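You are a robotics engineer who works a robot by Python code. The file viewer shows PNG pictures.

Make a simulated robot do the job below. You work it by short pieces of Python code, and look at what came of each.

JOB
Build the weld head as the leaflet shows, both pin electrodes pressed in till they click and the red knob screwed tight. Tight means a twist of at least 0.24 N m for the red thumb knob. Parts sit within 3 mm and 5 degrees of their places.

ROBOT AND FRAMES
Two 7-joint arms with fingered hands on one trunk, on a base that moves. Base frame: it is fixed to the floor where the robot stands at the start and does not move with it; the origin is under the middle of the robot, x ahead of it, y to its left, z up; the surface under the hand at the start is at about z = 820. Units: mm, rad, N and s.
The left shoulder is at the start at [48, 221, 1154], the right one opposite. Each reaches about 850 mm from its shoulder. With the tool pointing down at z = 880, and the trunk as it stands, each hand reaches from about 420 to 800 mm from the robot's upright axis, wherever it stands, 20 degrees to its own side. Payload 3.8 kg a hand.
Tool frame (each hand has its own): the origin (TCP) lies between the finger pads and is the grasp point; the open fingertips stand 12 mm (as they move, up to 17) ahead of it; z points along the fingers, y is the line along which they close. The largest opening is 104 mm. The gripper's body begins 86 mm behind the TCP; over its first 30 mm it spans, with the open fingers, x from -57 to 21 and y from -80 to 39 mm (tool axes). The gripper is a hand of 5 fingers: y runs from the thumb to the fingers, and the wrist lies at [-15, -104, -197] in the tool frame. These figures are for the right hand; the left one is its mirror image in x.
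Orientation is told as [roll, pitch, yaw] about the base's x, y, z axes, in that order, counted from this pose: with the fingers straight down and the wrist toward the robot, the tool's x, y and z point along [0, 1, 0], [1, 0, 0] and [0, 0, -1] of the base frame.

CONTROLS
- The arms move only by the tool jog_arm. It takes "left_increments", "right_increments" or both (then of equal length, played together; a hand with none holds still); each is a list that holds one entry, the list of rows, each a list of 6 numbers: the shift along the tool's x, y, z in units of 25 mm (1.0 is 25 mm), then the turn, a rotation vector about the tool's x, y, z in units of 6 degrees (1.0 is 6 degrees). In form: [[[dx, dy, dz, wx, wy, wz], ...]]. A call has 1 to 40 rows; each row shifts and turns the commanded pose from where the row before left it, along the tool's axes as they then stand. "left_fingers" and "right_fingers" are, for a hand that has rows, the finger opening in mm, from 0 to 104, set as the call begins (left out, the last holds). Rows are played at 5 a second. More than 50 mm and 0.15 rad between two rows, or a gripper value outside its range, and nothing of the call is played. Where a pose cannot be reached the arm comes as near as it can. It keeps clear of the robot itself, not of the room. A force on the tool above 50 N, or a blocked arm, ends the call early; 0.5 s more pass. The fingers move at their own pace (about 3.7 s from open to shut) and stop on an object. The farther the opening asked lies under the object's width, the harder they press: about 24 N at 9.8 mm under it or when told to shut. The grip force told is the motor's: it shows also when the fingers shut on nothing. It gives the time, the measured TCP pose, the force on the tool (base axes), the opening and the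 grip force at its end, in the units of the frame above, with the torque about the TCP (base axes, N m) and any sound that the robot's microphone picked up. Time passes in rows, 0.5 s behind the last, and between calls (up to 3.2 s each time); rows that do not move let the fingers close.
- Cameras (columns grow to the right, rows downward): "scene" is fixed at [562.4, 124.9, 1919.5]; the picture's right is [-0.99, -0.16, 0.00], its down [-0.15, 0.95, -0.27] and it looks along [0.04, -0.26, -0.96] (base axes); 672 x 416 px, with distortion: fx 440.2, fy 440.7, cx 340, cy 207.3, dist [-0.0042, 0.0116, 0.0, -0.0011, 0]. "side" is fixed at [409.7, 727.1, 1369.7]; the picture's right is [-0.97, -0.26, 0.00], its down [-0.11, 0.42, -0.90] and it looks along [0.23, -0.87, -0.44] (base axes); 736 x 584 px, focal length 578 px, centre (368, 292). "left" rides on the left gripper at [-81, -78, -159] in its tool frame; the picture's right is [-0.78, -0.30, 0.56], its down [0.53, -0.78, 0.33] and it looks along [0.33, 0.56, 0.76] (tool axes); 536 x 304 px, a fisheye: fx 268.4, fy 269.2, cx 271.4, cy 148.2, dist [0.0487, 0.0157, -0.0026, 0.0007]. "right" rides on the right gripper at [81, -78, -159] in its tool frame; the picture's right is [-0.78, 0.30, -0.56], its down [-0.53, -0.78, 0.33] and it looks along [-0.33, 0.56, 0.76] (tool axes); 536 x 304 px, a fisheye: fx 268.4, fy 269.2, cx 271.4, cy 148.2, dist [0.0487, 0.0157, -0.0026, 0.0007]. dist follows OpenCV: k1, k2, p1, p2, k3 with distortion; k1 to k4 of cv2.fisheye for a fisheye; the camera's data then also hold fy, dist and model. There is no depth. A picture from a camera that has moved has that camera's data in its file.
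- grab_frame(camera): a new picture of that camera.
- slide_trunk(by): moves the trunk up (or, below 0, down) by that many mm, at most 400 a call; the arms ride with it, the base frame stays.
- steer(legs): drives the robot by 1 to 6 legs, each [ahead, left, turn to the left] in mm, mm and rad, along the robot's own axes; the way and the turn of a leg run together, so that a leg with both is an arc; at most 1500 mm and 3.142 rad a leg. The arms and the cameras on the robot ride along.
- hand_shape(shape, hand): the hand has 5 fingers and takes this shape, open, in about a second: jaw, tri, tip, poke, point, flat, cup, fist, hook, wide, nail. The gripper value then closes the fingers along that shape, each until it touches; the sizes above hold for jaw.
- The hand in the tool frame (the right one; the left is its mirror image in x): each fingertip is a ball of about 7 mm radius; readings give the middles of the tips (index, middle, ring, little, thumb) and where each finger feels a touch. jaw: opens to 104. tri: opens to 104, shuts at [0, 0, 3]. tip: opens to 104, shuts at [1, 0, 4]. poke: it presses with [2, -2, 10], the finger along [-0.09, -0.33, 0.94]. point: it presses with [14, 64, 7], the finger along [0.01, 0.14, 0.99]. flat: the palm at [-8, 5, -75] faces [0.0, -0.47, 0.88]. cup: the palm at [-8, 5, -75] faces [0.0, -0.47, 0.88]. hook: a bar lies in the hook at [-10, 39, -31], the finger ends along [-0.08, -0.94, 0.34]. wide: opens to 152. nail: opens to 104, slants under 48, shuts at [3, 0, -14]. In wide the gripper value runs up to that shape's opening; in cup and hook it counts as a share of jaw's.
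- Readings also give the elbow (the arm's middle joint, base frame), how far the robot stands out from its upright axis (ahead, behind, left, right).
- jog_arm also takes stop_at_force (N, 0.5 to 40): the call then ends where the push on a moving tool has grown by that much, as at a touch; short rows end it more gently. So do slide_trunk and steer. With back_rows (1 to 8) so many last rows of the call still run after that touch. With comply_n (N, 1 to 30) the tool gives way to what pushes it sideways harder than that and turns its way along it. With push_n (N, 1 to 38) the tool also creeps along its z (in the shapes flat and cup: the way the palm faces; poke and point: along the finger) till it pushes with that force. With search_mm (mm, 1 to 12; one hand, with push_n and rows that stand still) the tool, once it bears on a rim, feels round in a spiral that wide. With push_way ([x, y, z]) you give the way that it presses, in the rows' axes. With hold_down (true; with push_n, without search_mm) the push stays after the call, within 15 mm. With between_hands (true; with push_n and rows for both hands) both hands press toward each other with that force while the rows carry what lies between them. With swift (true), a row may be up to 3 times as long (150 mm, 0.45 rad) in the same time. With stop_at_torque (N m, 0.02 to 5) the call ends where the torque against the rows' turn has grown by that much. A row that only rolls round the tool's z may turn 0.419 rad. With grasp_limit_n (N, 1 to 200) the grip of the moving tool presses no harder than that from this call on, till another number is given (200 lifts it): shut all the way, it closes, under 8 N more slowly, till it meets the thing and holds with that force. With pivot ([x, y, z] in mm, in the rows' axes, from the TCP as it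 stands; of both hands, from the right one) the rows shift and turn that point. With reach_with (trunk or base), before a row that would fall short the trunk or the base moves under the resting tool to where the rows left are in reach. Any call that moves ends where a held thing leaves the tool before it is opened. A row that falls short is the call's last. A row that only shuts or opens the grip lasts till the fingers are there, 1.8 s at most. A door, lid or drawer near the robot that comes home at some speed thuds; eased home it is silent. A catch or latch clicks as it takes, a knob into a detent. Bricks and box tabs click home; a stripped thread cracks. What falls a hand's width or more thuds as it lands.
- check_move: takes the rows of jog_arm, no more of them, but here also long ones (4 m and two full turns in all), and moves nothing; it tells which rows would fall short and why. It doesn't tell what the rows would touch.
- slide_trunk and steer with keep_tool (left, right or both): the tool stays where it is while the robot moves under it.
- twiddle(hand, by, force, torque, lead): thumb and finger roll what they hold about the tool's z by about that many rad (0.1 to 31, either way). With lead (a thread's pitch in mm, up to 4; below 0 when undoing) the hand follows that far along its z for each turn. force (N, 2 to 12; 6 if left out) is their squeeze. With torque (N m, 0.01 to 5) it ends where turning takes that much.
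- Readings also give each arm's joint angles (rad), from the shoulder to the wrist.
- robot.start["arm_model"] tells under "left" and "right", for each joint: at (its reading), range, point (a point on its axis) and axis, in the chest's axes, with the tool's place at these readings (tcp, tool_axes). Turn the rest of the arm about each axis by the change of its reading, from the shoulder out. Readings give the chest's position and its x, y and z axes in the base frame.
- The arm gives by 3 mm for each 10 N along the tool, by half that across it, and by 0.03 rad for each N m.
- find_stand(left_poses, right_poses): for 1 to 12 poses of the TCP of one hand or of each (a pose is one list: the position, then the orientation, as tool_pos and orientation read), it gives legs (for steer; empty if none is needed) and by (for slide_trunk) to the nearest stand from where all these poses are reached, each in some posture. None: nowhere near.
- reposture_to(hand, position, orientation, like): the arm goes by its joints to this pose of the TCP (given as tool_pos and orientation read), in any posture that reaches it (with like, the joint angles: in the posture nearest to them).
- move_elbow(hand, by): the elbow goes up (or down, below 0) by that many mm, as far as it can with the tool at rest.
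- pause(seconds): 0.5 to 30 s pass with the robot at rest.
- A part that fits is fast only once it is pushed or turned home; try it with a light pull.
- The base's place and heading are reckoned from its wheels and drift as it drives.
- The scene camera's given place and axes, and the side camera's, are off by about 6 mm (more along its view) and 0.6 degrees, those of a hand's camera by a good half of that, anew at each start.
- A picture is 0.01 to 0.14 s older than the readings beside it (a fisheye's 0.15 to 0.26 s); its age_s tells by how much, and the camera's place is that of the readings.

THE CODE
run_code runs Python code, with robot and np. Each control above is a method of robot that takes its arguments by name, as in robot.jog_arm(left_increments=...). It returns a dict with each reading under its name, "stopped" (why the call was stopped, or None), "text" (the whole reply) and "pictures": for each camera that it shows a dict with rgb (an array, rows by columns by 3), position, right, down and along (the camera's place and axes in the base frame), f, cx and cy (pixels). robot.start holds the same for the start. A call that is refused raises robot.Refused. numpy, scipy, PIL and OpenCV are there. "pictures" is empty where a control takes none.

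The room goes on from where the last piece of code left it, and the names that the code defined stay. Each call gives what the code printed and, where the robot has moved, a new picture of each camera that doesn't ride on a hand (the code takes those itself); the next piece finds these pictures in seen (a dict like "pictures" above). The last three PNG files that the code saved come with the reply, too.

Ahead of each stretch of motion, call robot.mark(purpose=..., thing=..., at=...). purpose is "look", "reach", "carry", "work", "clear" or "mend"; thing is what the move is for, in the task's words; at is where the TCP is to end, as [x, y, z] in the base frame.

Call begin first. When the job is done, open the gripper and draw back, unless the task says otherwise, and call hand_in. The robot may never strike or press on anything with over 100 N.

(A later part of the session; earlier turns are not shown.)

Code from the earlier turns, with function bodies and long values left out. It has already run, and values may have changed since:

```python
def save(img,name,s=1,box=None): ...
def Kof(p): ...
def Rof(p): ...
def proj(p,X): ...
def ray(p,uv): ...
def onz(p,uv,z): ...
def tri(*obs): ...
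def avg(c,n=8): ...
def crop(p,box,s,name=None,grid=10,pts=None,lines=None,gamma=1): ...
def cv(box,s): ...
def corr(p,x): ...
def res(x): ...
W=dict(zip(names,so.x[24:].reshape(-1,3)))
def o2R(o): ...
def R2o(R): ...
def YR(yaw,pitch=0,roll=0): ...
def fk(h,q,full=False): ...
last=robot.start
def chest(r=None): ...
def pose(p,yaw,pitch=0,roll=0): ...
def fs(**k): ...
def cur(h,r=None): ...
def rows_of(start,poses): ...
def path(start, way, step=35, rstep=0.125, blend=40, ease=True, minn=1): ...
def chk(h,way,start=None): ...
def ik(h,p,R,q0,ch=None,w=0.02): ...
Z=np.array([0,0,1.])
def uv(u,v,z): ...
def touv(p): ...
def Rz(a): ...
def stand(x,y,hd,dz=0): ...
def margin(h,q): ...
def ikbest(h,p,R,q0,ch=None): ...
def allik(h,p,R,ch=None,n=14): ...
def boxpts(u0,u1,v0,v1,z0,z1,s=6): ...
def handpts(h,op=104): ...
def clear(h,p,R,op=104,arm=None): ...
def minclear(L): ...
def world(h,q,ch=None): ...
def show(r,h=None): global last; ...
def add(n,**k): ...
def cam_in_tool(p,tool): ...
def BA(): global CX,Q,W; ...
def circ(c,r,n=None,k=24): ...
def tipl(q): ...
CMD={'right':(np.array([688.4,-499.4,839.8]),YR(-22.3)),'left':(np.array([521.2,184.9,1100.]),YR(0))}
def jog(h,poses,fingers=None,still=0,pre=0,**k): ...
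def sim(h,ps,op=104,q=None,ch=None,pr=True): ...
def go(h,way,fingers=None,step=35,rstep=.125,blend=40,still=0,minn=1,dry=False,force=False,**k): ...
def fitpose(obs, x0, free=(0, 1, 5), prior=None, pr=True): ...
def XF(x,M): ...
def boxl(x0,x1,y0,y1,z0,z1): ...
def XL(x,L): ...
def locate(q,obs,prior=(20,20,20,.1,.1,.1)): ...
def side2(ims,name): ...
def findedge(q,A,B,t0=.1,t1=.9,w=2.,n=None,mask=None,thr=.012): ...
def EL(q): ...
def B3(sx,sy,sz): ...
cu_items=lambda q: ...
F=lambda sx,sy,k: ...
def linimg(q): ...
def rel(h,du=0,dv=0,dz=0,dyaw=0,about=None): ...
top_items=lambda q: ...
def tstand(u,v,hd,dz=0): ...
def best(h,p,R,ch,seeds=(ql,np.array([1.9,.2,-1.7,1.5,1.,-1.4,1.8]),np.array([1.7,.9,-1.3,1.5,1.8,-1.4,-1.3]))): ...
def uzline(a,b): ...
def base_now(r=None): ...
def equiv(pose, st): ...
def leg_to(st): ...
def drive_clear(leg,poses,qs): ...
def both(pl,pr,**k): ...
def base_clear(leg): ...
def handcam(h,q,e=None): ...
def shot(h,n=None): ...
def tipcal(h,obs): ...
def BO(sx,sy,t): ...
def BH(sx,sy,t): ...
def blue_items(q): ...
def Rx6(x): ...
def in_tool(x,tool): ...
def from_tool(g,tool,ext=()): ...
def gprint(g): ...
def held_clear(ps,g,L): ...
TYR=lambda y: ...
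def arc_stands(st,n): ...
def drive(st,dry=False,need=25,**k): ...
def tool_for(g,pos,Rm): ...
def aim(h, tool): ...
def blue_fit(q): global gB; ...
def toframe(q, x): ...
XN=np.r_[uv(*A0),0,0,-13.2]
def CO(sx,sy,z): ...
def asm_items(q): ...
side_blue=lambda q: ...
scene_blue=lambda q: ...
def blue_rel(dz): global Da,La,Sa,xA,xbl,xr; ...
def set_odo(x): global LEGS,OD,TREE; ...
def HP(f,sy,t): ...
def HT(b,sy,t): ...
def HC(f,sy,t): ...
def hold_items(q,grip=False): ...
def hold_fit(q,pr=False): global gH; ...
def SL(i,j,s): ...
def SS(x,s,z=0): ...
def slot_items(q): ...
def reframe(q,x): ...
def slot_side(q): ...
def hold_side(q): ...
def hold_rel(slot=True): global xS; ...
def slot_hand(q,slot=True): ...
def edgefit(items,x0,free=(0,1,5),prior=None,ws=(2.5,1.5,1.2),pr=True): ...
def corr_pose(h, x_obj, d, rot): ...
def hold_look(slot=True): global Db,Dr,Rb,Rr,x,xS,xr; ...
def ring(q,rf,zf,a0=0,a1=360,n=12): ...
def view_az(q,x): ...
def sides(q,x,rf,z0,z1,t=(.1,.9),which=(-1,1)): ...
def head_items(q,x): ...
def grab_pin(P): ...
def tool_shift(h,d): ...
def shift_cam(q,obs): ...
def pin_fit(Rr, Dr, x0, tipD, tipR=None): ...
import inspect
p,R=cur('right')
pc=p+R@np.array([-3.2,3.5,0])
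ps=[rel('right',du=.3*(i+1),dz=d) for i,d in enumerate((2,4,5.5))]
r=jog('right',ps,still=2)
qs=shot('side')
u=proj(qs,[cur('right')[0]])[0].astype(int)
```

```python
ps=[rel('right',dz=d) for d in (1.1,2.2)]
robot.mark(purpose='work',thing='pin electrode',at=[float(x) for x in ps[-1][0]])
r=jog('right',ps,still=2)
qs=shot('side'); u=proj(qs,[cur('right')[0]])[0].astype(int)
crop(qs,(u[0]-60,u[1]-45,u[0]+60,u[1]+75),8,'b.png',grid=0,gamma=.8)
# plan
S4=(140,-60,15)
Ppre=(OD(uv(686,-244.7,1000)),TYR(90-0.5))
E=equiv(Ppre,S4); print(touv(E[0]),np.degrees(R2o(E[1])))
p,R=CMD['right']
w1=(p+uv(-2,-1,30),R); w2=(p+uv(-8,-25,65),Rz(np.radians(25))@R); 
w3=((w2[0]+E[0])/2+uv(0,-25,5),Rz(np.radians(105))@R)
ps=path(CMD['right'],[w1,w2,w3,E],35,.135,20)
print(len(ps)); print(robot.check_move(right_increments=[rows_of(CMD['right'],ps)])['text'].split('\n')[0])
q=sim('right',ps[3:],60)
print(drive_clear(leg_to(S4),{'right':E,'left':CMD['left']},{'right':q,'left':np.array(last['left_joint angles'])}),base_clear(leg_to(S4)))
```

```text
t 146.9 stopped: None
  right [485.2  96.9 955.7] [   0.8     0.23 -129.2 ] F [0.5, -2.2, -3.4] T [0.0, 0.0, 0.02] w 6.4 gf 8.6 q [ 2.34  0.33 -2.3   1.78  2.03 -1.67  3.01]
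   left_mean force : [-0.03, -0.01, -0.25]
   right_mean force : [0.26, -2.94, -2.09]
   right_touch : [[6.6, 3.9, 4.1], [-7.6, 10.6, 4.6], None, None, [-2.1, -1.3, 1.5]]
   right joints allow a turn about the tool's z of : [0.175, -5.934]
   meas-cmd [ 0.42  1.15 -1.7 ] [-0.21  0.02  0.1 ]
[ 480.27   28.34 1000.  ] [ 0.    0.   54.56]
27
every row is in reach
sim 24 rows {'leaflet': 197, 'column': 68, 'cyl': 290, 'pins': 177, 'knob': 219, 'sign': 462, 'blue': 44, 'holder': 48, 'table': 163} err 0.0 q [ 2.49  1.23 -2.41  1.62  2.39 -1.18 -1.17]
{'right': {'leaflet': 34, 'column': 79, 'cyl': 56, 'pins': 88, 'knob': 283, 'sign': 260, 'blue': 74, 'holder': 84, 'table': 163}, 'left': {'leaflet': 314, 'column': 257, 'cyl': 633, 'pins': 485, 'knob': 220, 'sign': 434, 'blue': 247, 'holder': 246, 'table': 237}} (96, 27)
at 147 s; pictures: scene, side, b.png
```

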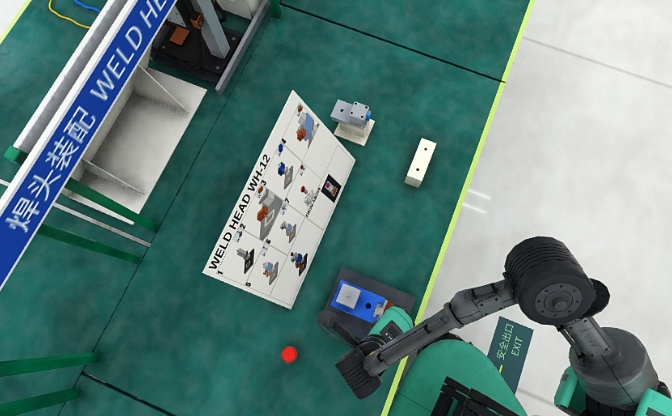

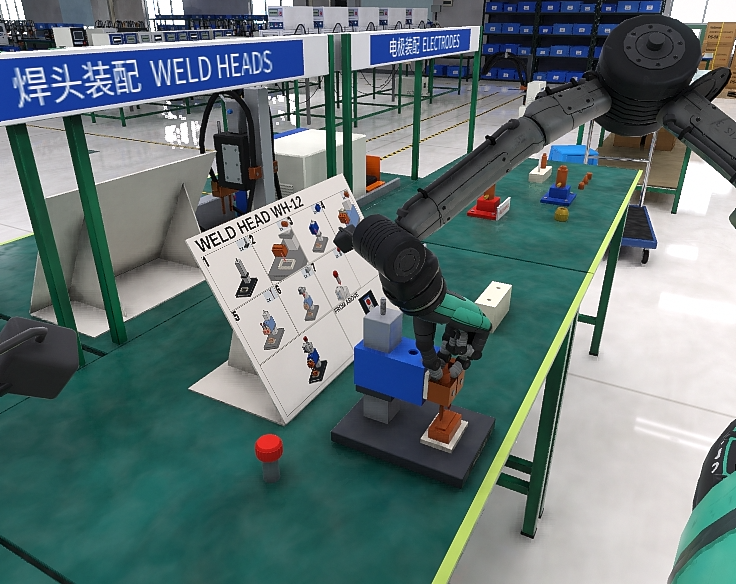

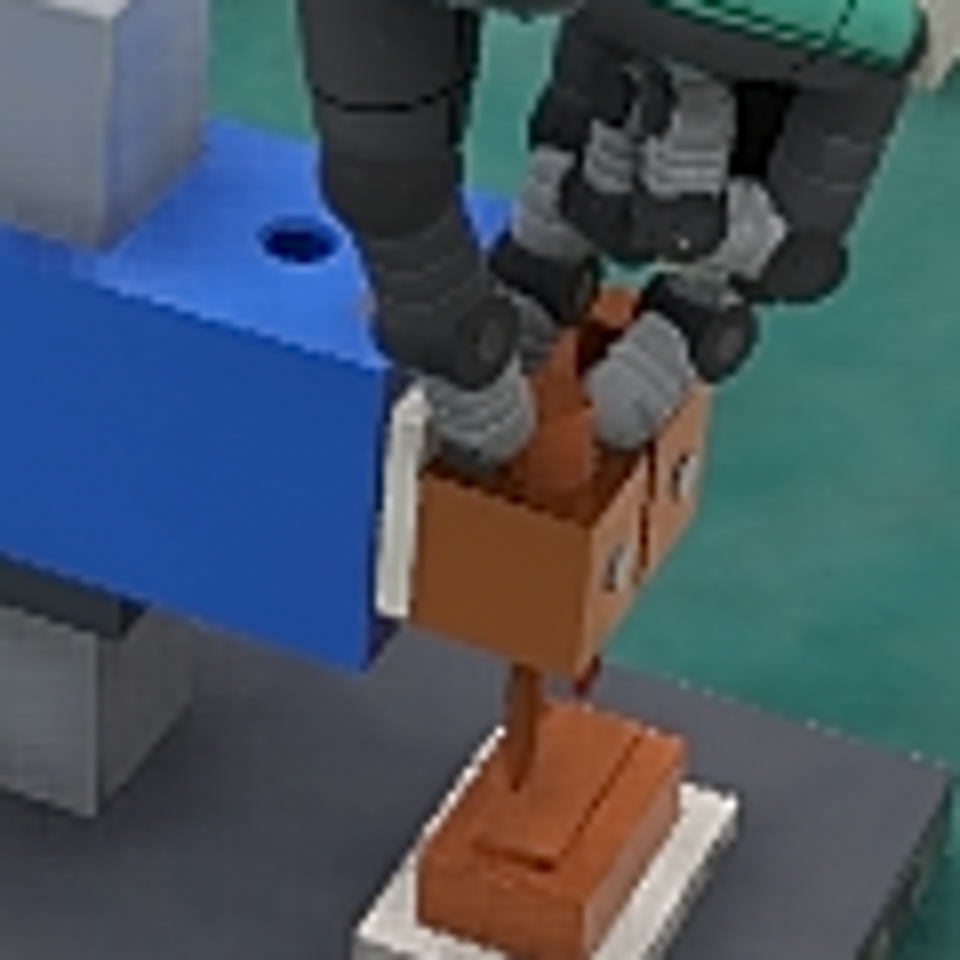

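```python
ps=[rel('right',du=-1,dv=-1),rel('right',du=-1.5,dv=-1.5,dz=.5),rel('right',du=-2,dv=-1.5,dz=4),rel('right',du=-2.5,dv=-1.5,dz=13),rel('right',du=-3,dv=-2,dz=26)]
robot.mark(purpose='clear',thing='pin electrode',at=[float(x) for x in ps[-1][0]])
r=jog('right',ps,fingers=19)
if not r['stopped'] and r.get('right_touch') is None:
    p,R=CMD['right']
    w2=(p+uv(-6,-25,35),Rz(np.radians(22))@R); w3=((w2[0]+E[0])/2+uv(0,-25,5),Rz(np.radians(105))@R)
    robot.mark(purpose='reach',thing='cylinder plate',at=[float(x) for x in Ppre[0]])
    r=go('right',[w2,w3,E],fingers=66,rstep=.135,blend=20,still=0,grasp_limit_n=200)
qs=shot('side'); crop(qs,(340,280,500,470),6,'b.png',grid=0,gamma=.8)
qc=shot('scene'); crop(qc,(315,85,390,155),12,'a.png',grid=0,gamma=.9)
```

```text
t 148.5 stopped: None
  right [480.8  95.9 982.4] [   0.8     0.29 -129.14] F [0.4, 0.8, 0.0] T [-0.03, -0.02, -0.01] w 19.9 gf 0.0 q [ 2.4   0.34 -2.29  1.8   2.07 -1.71  2.98]
   right joints allow a turn about the tool's z of : [0.175, -5.934]
   meas-cmd [-0.6   1.42 -1.  ] [-0.16 -0.02  0.15]
t 154.3 stopped: None
  right [473.2 -81.3 999.8] [-0.17 -0.11 54.6 ] F [0.0, 0.4, 0.3] T [0.02, -0.03, 0.03] w 63.9 gf 0.0 q [ 2.26  1.29 -2.1   1.62  2.29 -1.24 -1.11]
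   right joints allow a turn about the tool's z of : [3.84, -2.094]
   meas-cmd [-0.86  0.78 -0.2 ] [-0.01 -0.21  0.04]
at 154 s; pictures: scene, side, b.png, a.png
```

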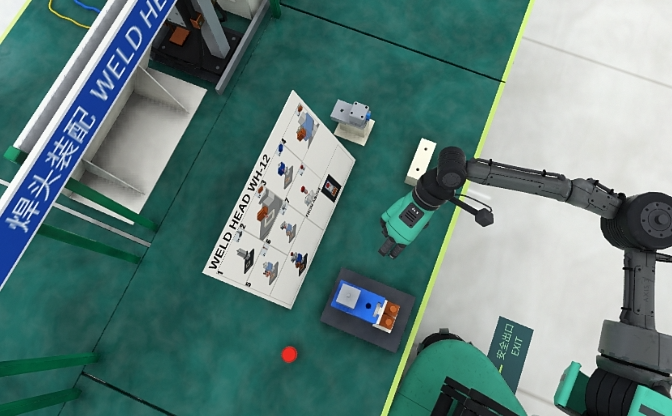

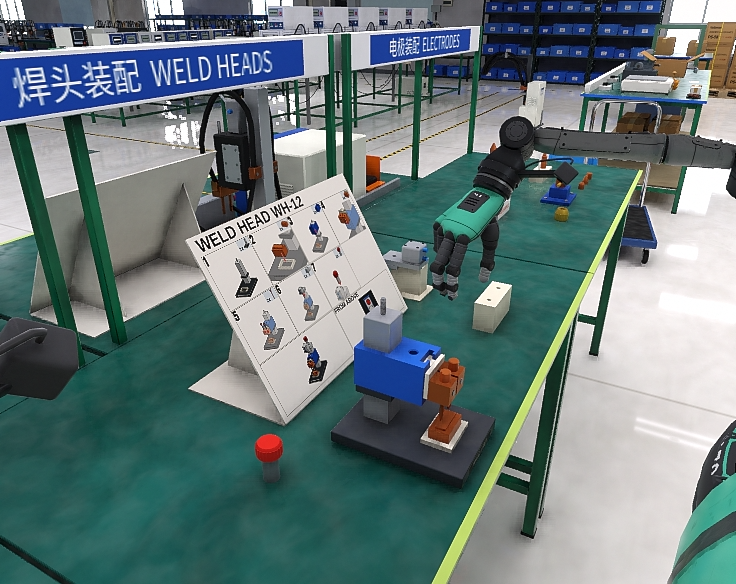

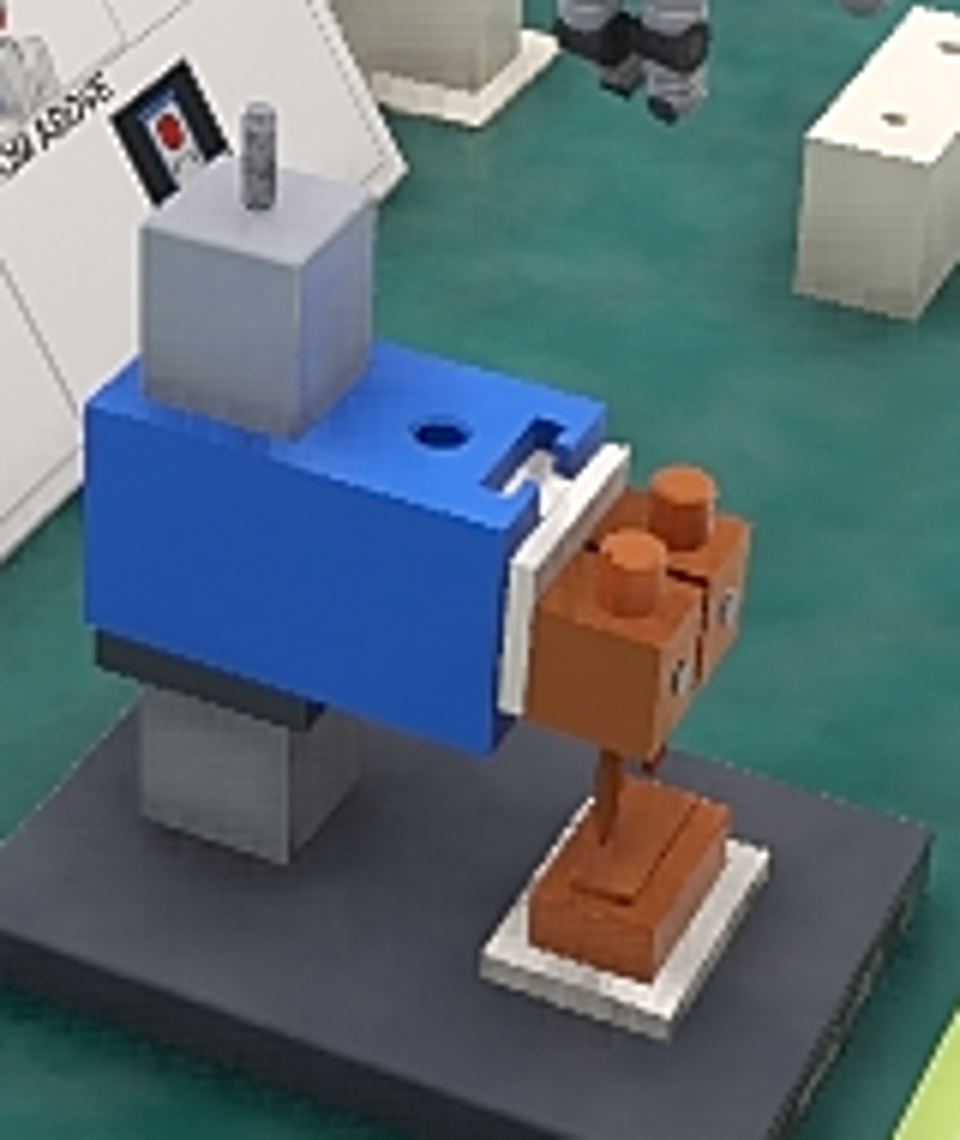

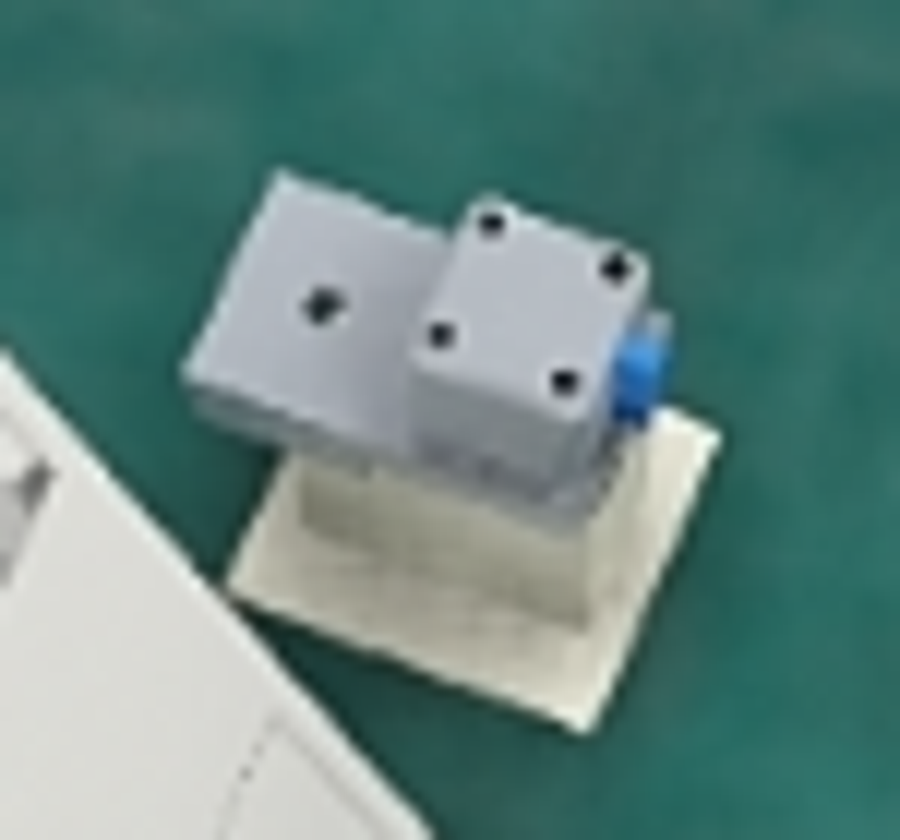

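```python
qr0=shot('right'); qs0=shot('side',8); qc0=shot('scene',8)
crop(qr0,(0,0,536,304),2.5,'a.png',grid=0,gamma=.9)
robot.mark(purpose='reach',thing='cylinder plate',at=[float(x) for x in Ppre[0]])
r=drive(S4)
qr1=shot('right')
crop(qr1,(0,0,536,304),2.5,'b.png',grid=0,gamma=.9,pts=[OD(W[k]) for k in W if k.startswith('cy_') or k.startswith('cp_')])
print({k:touv(W[k]).round(1) for k in W if k.startswith('cy_') or k.startswith('cp_')})
```

```text
[66.32145766686718, -477.3828897118097, 0.3794159265358979] {'right': {'leaflet': 34, 'column': 79, 'cyl': 56, 'pins': 88, 'knob': 283, 'sign': 260, 'blue': 74, 'holder': 84, 'table': 163}, 'left': {'leaflet': 314, 'column': 257, 'cyl': 633, 'pins': 484, 'knob': 220, 'sign': 434, 'blue': 247, 'holder': 246, 'table': 237}} (96, 27)
t 157.4 stopped: None
  left [ 556.7  341.1 1073.7] [-0.17 -0.06  6.07] F [0.0, 0.0, 0.5] T [-0.02, 0.0, -0.03] w 80.6 gf 0.1 q [-0.26  1.46  0.82  2.01  1.39 -1.41  0.41]
  right [ 624.9 -397.9 1000.6] [-0.29  0.06 77.46] F [0.3, 0.0, -0.5] T [-0.01, 0.01, 0.01] w 63.9 gf 0.1 q [ 2.26  1.29 -2.1   1.62  2.29 -1.24 -1.11]
stand [147.8  -69.59   0.  ] 16.007493196141034
{'cy_hole': array([ 728.9, -244.7,  897.1]), 'cy_sFL': array([ 696.9, -230.7,  931.9]), 'cy_sNL': array([ 669. , -230.6,  931.9]), 'cy_sNR': array([ 668.8, -258.6,  931.9]), 'cy_sFR': array([ 696.9, -258.7,  931.9]), 'cp_FL': array([ 751.1, -219. ,  897.1]), 'cp_FR': array([ 750.8, -271. ,  897.1]), 'cp_NL': array([ 658.8, -218.8,  897.1])}
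at 157 s; pictures: scene, side, a.png, b.png
```

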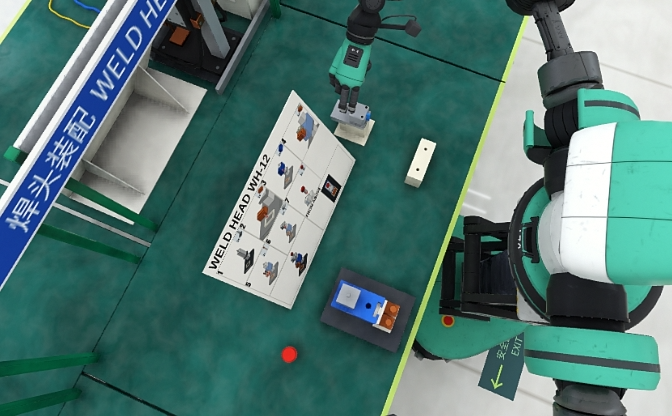

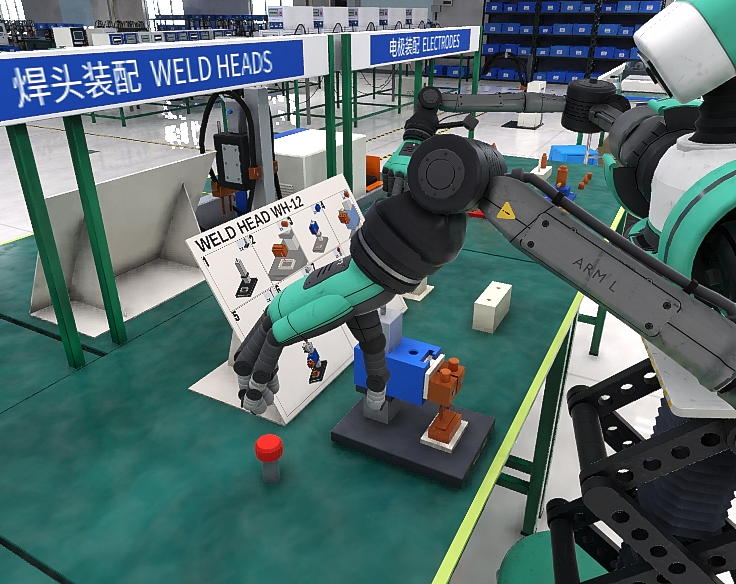

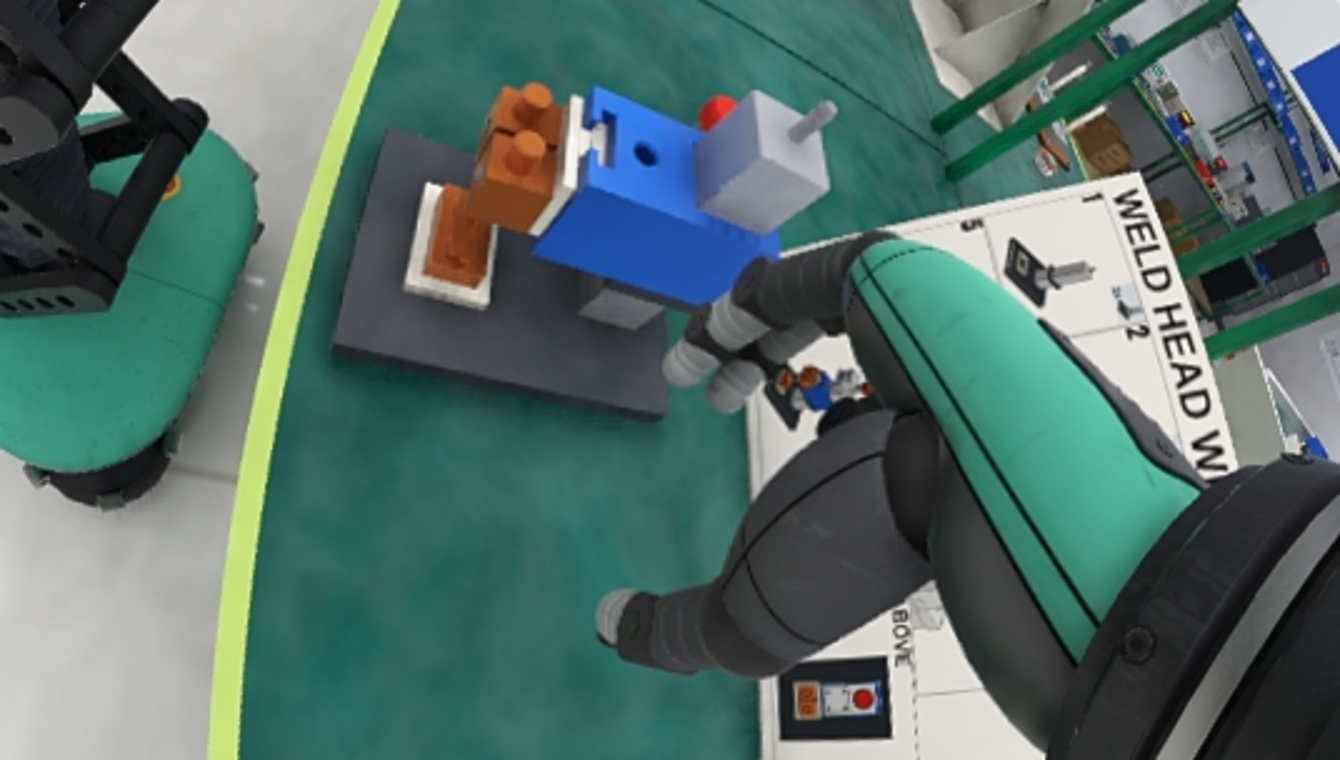

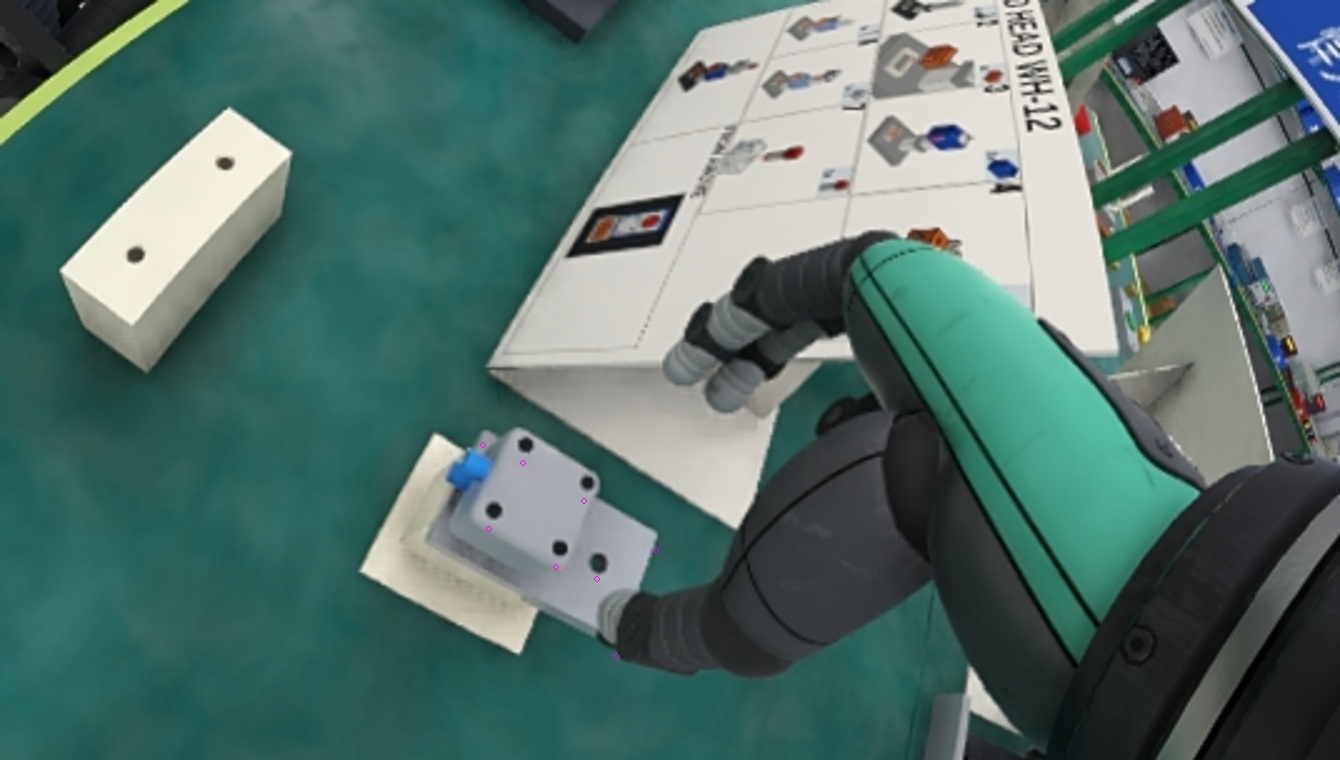

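```python
from scipy import ndimage as ndi
def dark_c(q,u,r=6,frac=.5):
    a=np.asarray(q['rgb'],float).mean(2); u=np.array(u,float)
    for _ in range(3):
        x0,y0=np.round(u).astype(int); yy,xx=np.mgrid[y0-r:y0+r+1,x0-r:x0+r+1]; s=a[y0-r:y0+r+1,x0-r:x0+r+1]
        d=np.hypot(xx-u[0],yy-u[1]); bg=np.median(s[(d>r-2)&(d<=r-.5)]); lo=s[d<r-2].min()
        w=np.clip((bg-s)/(bg-lo)-.25,0,.5)*(d<=r-1.5); u=np.array([(w*xx).sum(),(w*yy).sum()])/w.sum()
    return u
SC={'NL':(-14,14,0),'FL':(14,14,0),'NR':(-14,-14,0),'FR':(14,-14,0)}
px={'NL':(525,444),'FL':(587,482),'NR':(494,511),'FR':(559,548)}
obs=[(qr1,SC[k],dark_c(qr1,np.array(px[k])/2.5-.5,5)) for k in SC]+[(qr1,(46,0,-34.8),dark_c(qr1,np.array((598,563))/2.5-.5,7))]
x0=np.r_[OD(uv(682.9,-244.7,931.9)),0,0,-13.2]
xC=fitpose(obs,x0,(0,1,5)); print(touv(xC[:3]))
xC2=fitpose(obs,x0,(0,1,2,5)); print(touv(xC2[:3]))
CL=boxl(-19,19,-19,19,-34.8,-.5)+boxl(-24.2,68,-26.2,26.2,-44.8,-34.8)+circ(np.array([46,0,-34.8]),5)
crop(qr1,(140,160,280,270),8,'a.png',grid=0,lines=XL(xC,CL))
crop(qr1,(140,160,280,270),8,'b.png',grid=0)
crop(qs0,(375,230,445,310),12,'c.png',grid=0)
```

```text
fit [ 611.41 -393.05  931.9     0.      0.    -13.52] sd [0.15 0.14 0.33] res [ 0.2  0.1 -0.1  0.1 -0.1 -0.  -0.3 -0.1  0.4 -0.1]
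[ 685.01 -243.05  931.9 ]
fit [ 611.21 -393.21  932.45    0.      0.    -13.5 ] sd [0.58 0.44 1.47 0.33] res [ 0.2  0.1 -0.1  0.1 -0.1 -0.  -0.3 -0.   0.4 -0.1]
[ 684.85 -243.25  932.45]
at 157 s; pictures: a.png, b.png, c.png
```

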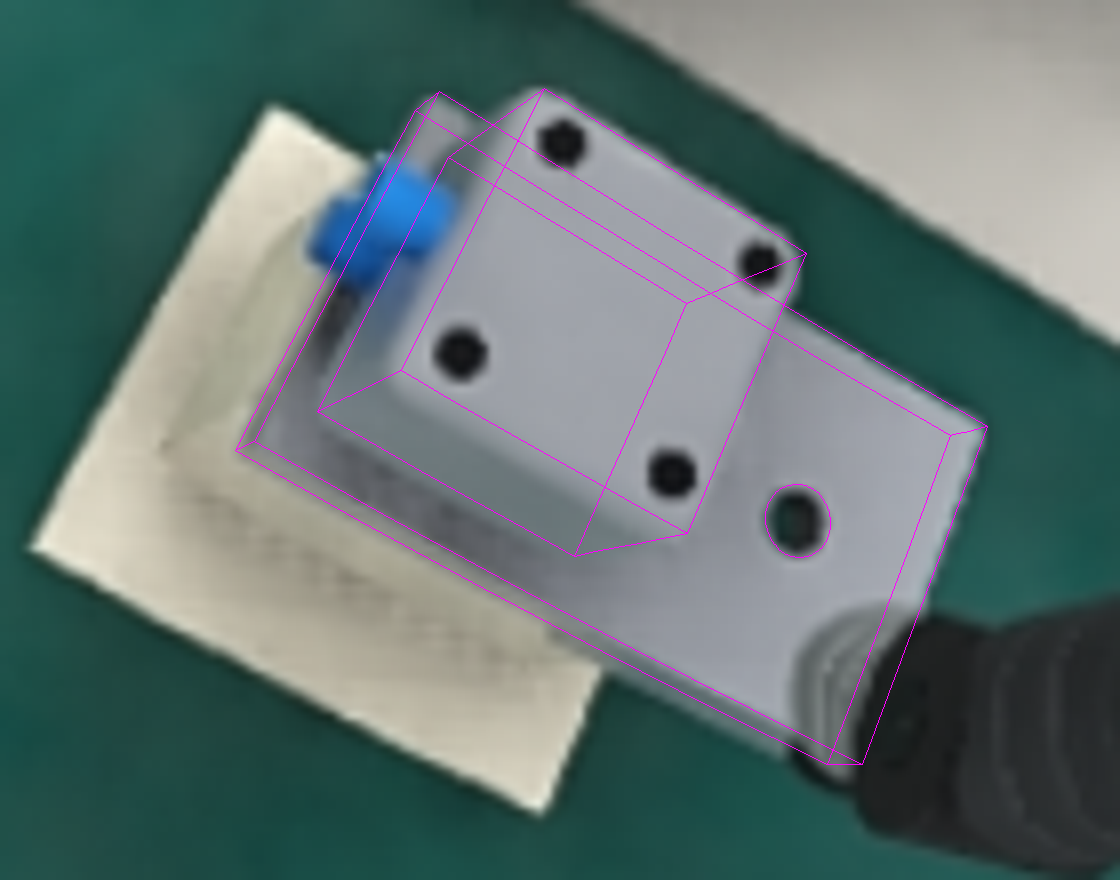

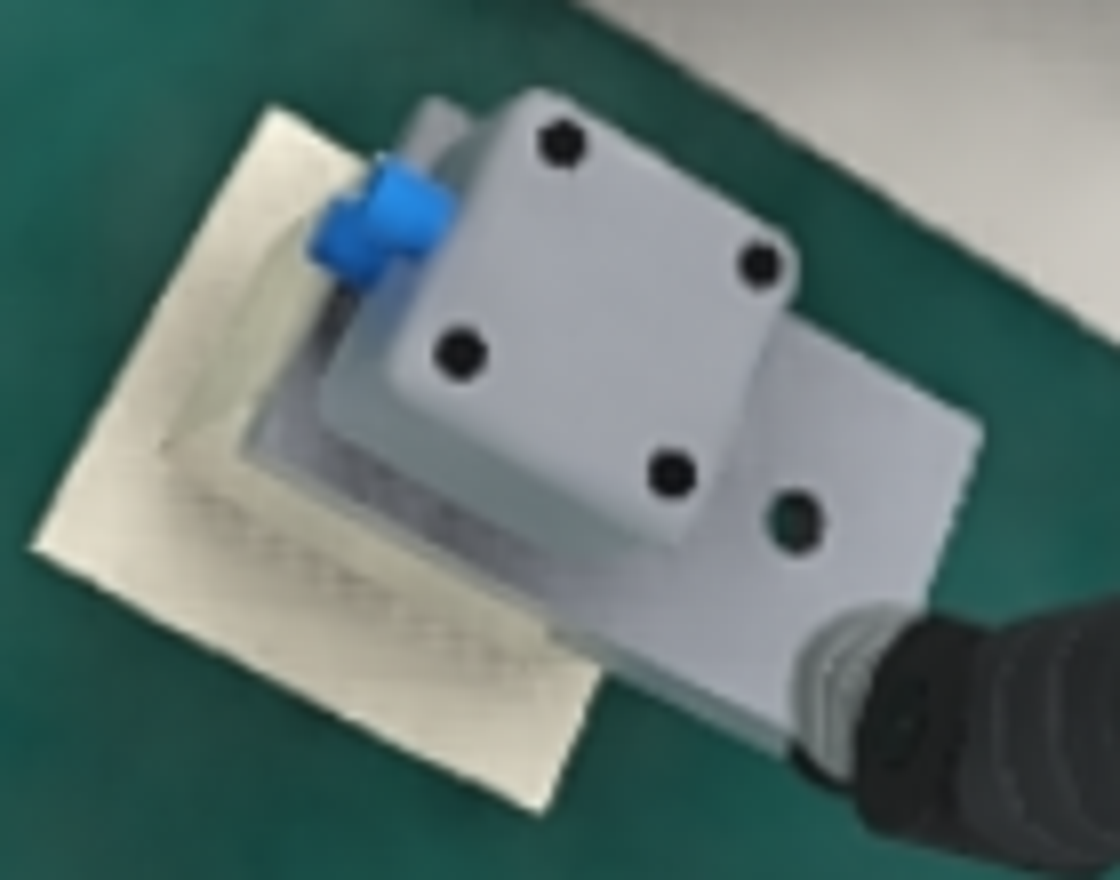

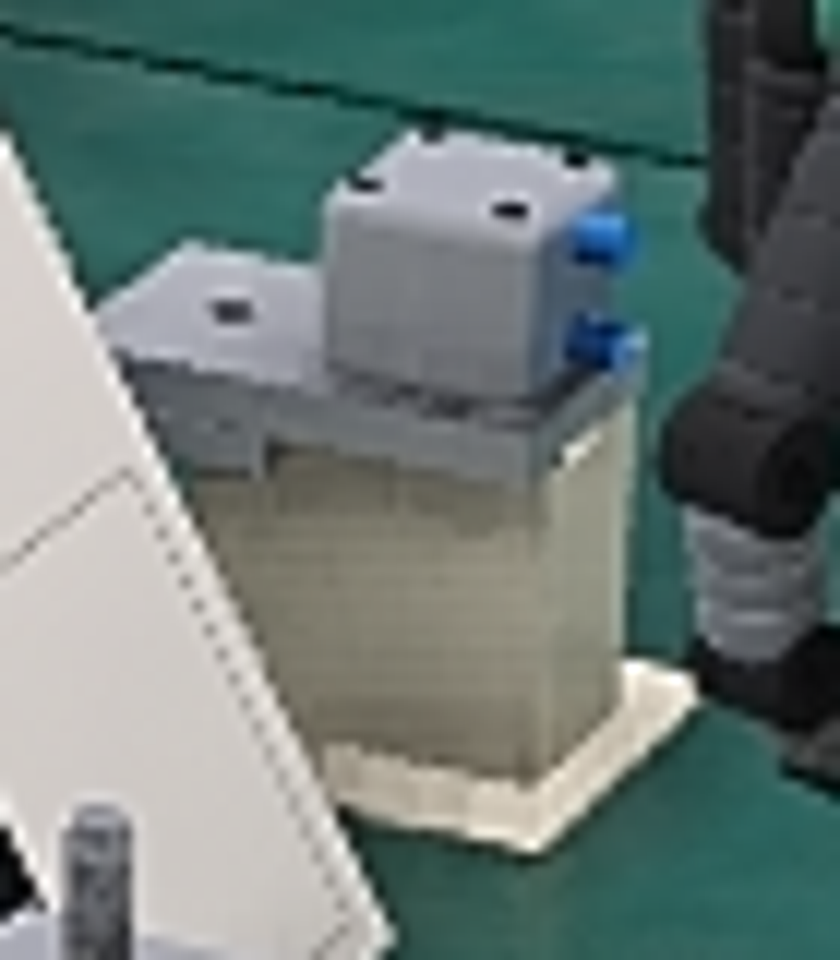

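```python
M_=Rz(np.radians(-.4)); xA=np.r_[xC[:3]+M_@(XN[:3]-uv(682.9,-244.7,931.9)),0,0,-13.6]; set_odo(xA); print(touv(xA[:3]))
KN=OD(uv(613.4,355,881)); print(touv(KN))
print([ (j['range']) for j in robot.start['arm_model']['left']['joints']] if 'joints' in robot.start['arm_model']['left'] else robot.start['arm_model']['left'].keys())
for yk in (-45,-20,0,20,40):
    way=[(KN+Z*75,TYR(yk)),(KN-Z*8,TYR(yk)),(KN+Z*225,TYR(yk))]
    ps=path(CMD['left'],way,45,.14,10)
    r=robot.check_move(left_increments=[rows_of(CMD['left'],ps)]); print(yk,len(ps),r['text'].split('\n')[0])
    q=sim('left',ps,55)
    for y0 in (20,60,90):
        p2=path(ps[-1],[(xA[:3]+Z*100,TYR(y0)),(xA[:3]+Z*72,TYR(y0))],60,.3,10,ease=False)
        p3=[(xA[:3]+Z*72,TYR(y0-a)) for a in range(20,301,20)]
        al=ps[::2]+p2+p3
        r=robot.check_move(left_increments=[rows_of(CMD['left'],al[:40])]); print('    ',y0,len(al)-len(p3),r['text'].split('\n')[0][:200])
crop(qs0,(240,420,300,495),12,'c.png',grid=0)
crop(qc0,(270,335,310,375),20,'a.png',grid=0)
```

```text
[ 541.06  194.27 1005.8 ]
[619.7  357.12 881.  ]
dict_keys(['at', 'range', 'point', 'axis', 'slides', 'tcp', 'tool_axes'])
-45 17 every row is in reach
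sim 17 rows {'leaflet': 61, 'column': 113, 'cyl': 514, 'pins': 466, 'knob': 1, 'sign': 319, 'blue': 109, 'holder': 138, 'table': 42} err 0.0 q [-0.76  2.24  0.98  1.28  2.44 -1.21 -0.87]
     20 14 left hand would fall short: row 26, 27, 28, 29 (row 26: joint 6, 7 at its end (1 is at the shoulder); short by 2.0 mm and 0.297 rad; another posture of the arm reaches the last pose; with reach_with t
     60 16 left hand would fall short: row 30, 31 (row 30: joint 6, 7 at its end (1 is at the shoulder); short by 2.0 mm and 0.297 rad; another posture of the arm reaches the last pose; with reach_with the robot
     90 18 left hand would fall short: row 33 (row 33: joint 6, 7 at its end (1 is at the shoulder); short by 2.0 mm and 0.122 rad; another posture of the arm reaches the last pose; with reach_with the robot loo
-20 14 every row is in reach
sim 14 rows {'leaflet': 67, 'column': 74, 'cyl': 531, 'pins': 454, 'knob': 5, 'sign': 323, 'blue': 91, 'holder': 109, 'table': 44} err 0.0 q [-0.68  2.14  0.97  1.52  2.1  -1.03 -0.26]
     20 11 left hand would fall short: row 23, 24, 25, 26 (row 23: joint 6, 7 at its end (1 is at the shoulder); short by 2.0 mm and 0.297 rad; another posture of the arm reaches the last pose; with reach_with t
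     60 13 left hand would fall short: row 27, 28 (row 27: joint 6, 7 at its end (1 is at the shoulder); short by 2.0 mm and 0.297 rad; another posture of the arm reaches the last pose; with reach_with the robot
     90 14 left hand would fall short: row 29 (row 29: joint 6, 7 at its end (1 is at the shoulder); short by 2.0 mm and 0.122 rad; another posture of the arm reaches the last pose; with reach_with the robot loo
0 14 every row is in reach
sim 14 rows {'leaflet': 81, 'column': 45, 'cyl': 496, 'pins': 425, 'knob': 8, 'sign': 335, 'blue': 70, 'holder': 103, 'table': 44} err 0.0 q [-0.6   2.14  0.91  1.65  1.83 -1.    0.27]
     20 11 left hand would fall short: row 23, 24, 25, 26 (row 23: joint 6, 7 at its end (1 is at the shoulder); short by 2.0 mm and 0.297 rad; another posture of the arm reaches the last pose; with reach_with t
     60 11 left hand would fall short: row 25, 26 (row 25: joint 6, 7 at its end (1 is at the shoulder); short by 1.0 mm and 0.297 rad; another posture of the arm reaches the last pose; with reach_with the robot
     90 13 left hand would fall short: row 28 (row 28: joint 6, 7 at its end (1 is at the shoulder); short by 2.0 mm and 0.122 rad; another posture of the arm reaches the last pose; with reach_with the robot loo
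20 14 every row is in reach
sim 14 rows {'leaflet': 95, 'column': 29, 'cyl': 469, 'pins': 408, 'knob': 4, 'sign': 336, 'blue': 60, 'holder': 118, 'table': 44} err 0.0 q [-0.57  2.19  0.9   1.72  1.6  -1.1   0.77]
     20 11 left hand would fall short: row 23, 24, 25, 26 (row 23: joint 6, 7 at its end (1 is at the shoulder); short by 2.0 mm and 0.297 rad; another posture of the arm reaches the last pose; with reach_with t
     60 11 left hand would fall short: row 25, 26 (row 25: joint 6, 7 at its end (1 is at the shoulder); short by 2.0 mm and 0.297 rad; another posture of the arm reaches the last pose; with reach_with the robot
     90 12 left hand would fall short: row 27 (row 27: joint 6, 7 at its end (1 is at the shoulder); short by 1.0 mm and 0.122 rad; another posture of the arm reaches the last pose; with reach_with the robot loo
40 14 every row is in reach
sim 14 rows {'leaflet': 101, 'column': 43, 'cyl': 455, 'pins': 406, 'knob': 1, 'sign': 343, 'blue': 67, 'holder': 112, 'table': 44} err 0.0 q [-0.57  2.28  0.89  1.72  1.5  -1.25  1.18]
     20 11 left hand would fall short: row 23, 24, 25, 26 (row 23: joint 6, 7 at its end (1 is at the shoulder); short by 2.0 mm and 0.297 rad; another posture of the arm reaches the last pose; with reach_with t
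     60 11 left hand would fall short: row 25, 26 (row 25: joint 6, 7 at its end (1 is at the shoulder); short by 2.0 mm and 0.297 rad; another posture of the arm reaches the last pose; with reach_with the robot
     90 11 left hand would fall short: row 26 (row 26: joint 6, 7 at its end (1 is at the shoulder); short by 1.0 mm and 0.122 rad; another posture of the arm reaches the last pose; with reach_with the robot loo
at 157 s; pictures: scene, side, c.png, a.png
```

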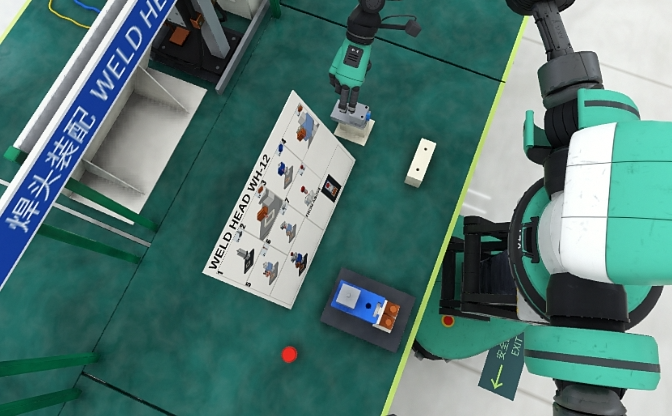

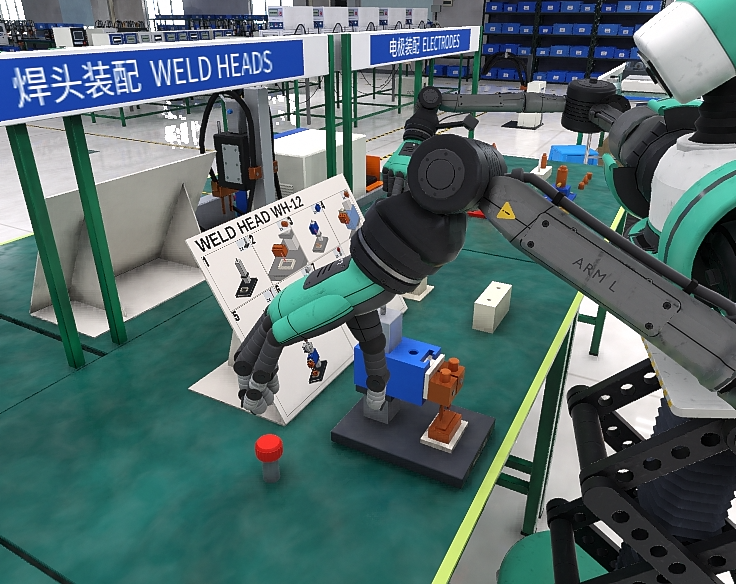

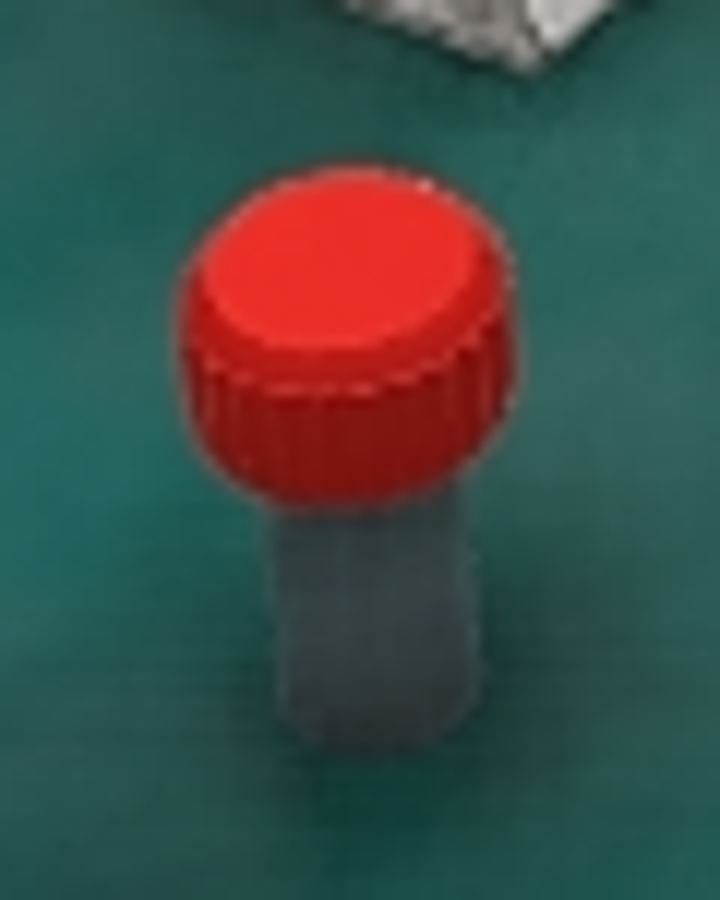

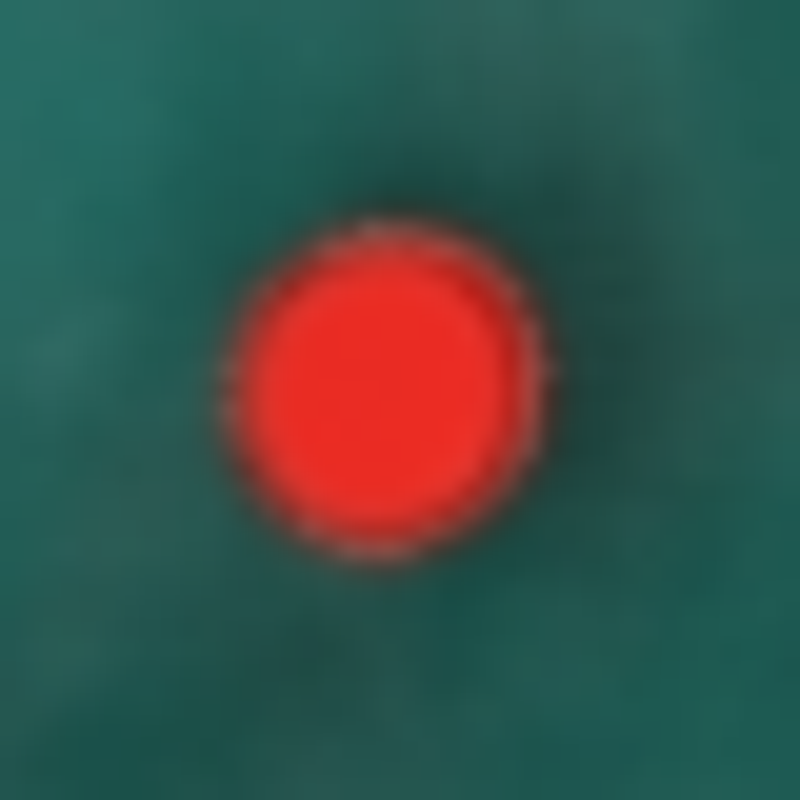

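```python
PL=(KN+Z*55,TYR(-20))
robot.mark(purpose='reach',thing='red thumb knob',at=[float(x) for x in PL[0]])
r=show(robot.hand_shape(shape='tip',hand='left'),'left'); print(r['left_fingertips'])
PG=(XF(xC,(2.5,0,-12.5)),YR(90+xC[5]))
pl=path(CMD['left'],[(PL[0]+uv(-10,8,40),PL[1]),PL],35,.12,30)
pr=path(CMD['right'],[(PG[0]+Z*45,PG[1]),PG],12,.05,15,minn=len(pl))
print(len(pl),len(pr)); sim('left',pl,80); sim('right',pr,60)
robot.mark(purpose='reach',thing='cylinder plate',at=[float(x) for x in PG[0]])
r=both(pl+[pl[-1]],pr+[pr[-1]],left_fingers=58,right_fingers=60)
print(r['left_fingertips'],r['right_fingertips'])
ql1=shot('left'); qr2=shot('right')
crop(ql1,(0,0,536,304),2.5,'a.png',grid=0,lines=circ(KN,15)+circ(KN-Z*3,18))
crop(qr2,(200,130,340,260),7,'b.png',grid=0,lines=XL(xC,CL))
```

```text
t 158.3 stopped: None
  left [ 556.5  338.3 1074.9] [-0.06 -0.06  6.07] F [0.2, -0.2, -0.3] T [-0.02, -0.01, -0.02] w 98.1 gf 0.1 q [-0.26  1.46  0.82  2.01  1.39 -1.41  0.41]
[[0.1, 59.4, 2.2], [9.0, -4.0, -42.8], [25.6, -6.3, -51.8], [37.1, -9.9, -56.9], [-0.8, -58.7, 1.0]]
9 9
sim 9 rows {'leaflet': 80, 'column': 103, 'cyl': 538, 'pins': 473, 'knob': 47, 'sign': 362, 'blue': 133, 'holder': 150, 'table': 99} err 0.0 q [-0.89  2.11  0.8   1.63  2.02 -0.64 -0.3 ]
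sim 9 rows {'leaflet': 22, 'column': 364, 'cyl': 6, 'pins': 161, 'knob': 522, 'sign': 249, 'blue': 358, 'holder': 402, 'table': 82} err 0.0 q [ 2.11  1.33 -2.14  1.69  2.24 -1.06 -1.17]
t 160.6 stopped: None
  left [684.4 206.3 936.6] [ -0.17   0.23 -33.17] F [-1.1, 0.1, 0.3] T [-0.03, 0.01, -0.02] w 59.3 gf 0.0 q [-0.86  2.13  0.75  1.63  2.05 -0.63 -0.31]
  right [ 614.7 -395.6  919.7] [-0.29  0.   76.43] F [-0.4, 0.5, 0.7] T [-0.03, 0.01, 0.01] w 59.7 gf 0.1 q [ 2.1   1.33 -2.13  1.69  2.24 -1.06 -1.17]
   left joints allow a turn about the tool's z of : [1.222, -2.094]
   right joints allow a turn about the tool's z of : [3.665, -2.269]
[[-0.2, 35.9, 4.2], [8.7, -5.1, -47.0], [24.5, -7.7, -54.3], [36.4, -8.3, -62.5], [-1.0, -36.9, 3.3]] [[6.7, 37.0, 3.4], [-9.3, 37.7, 4.2], [-25.0, -6.9, -55.0], [-36.3, -8.1, -62.3], [-0.3, -36.8, 3.7]]
at 161 s; pictures: scene, side, a.png, b.png
```

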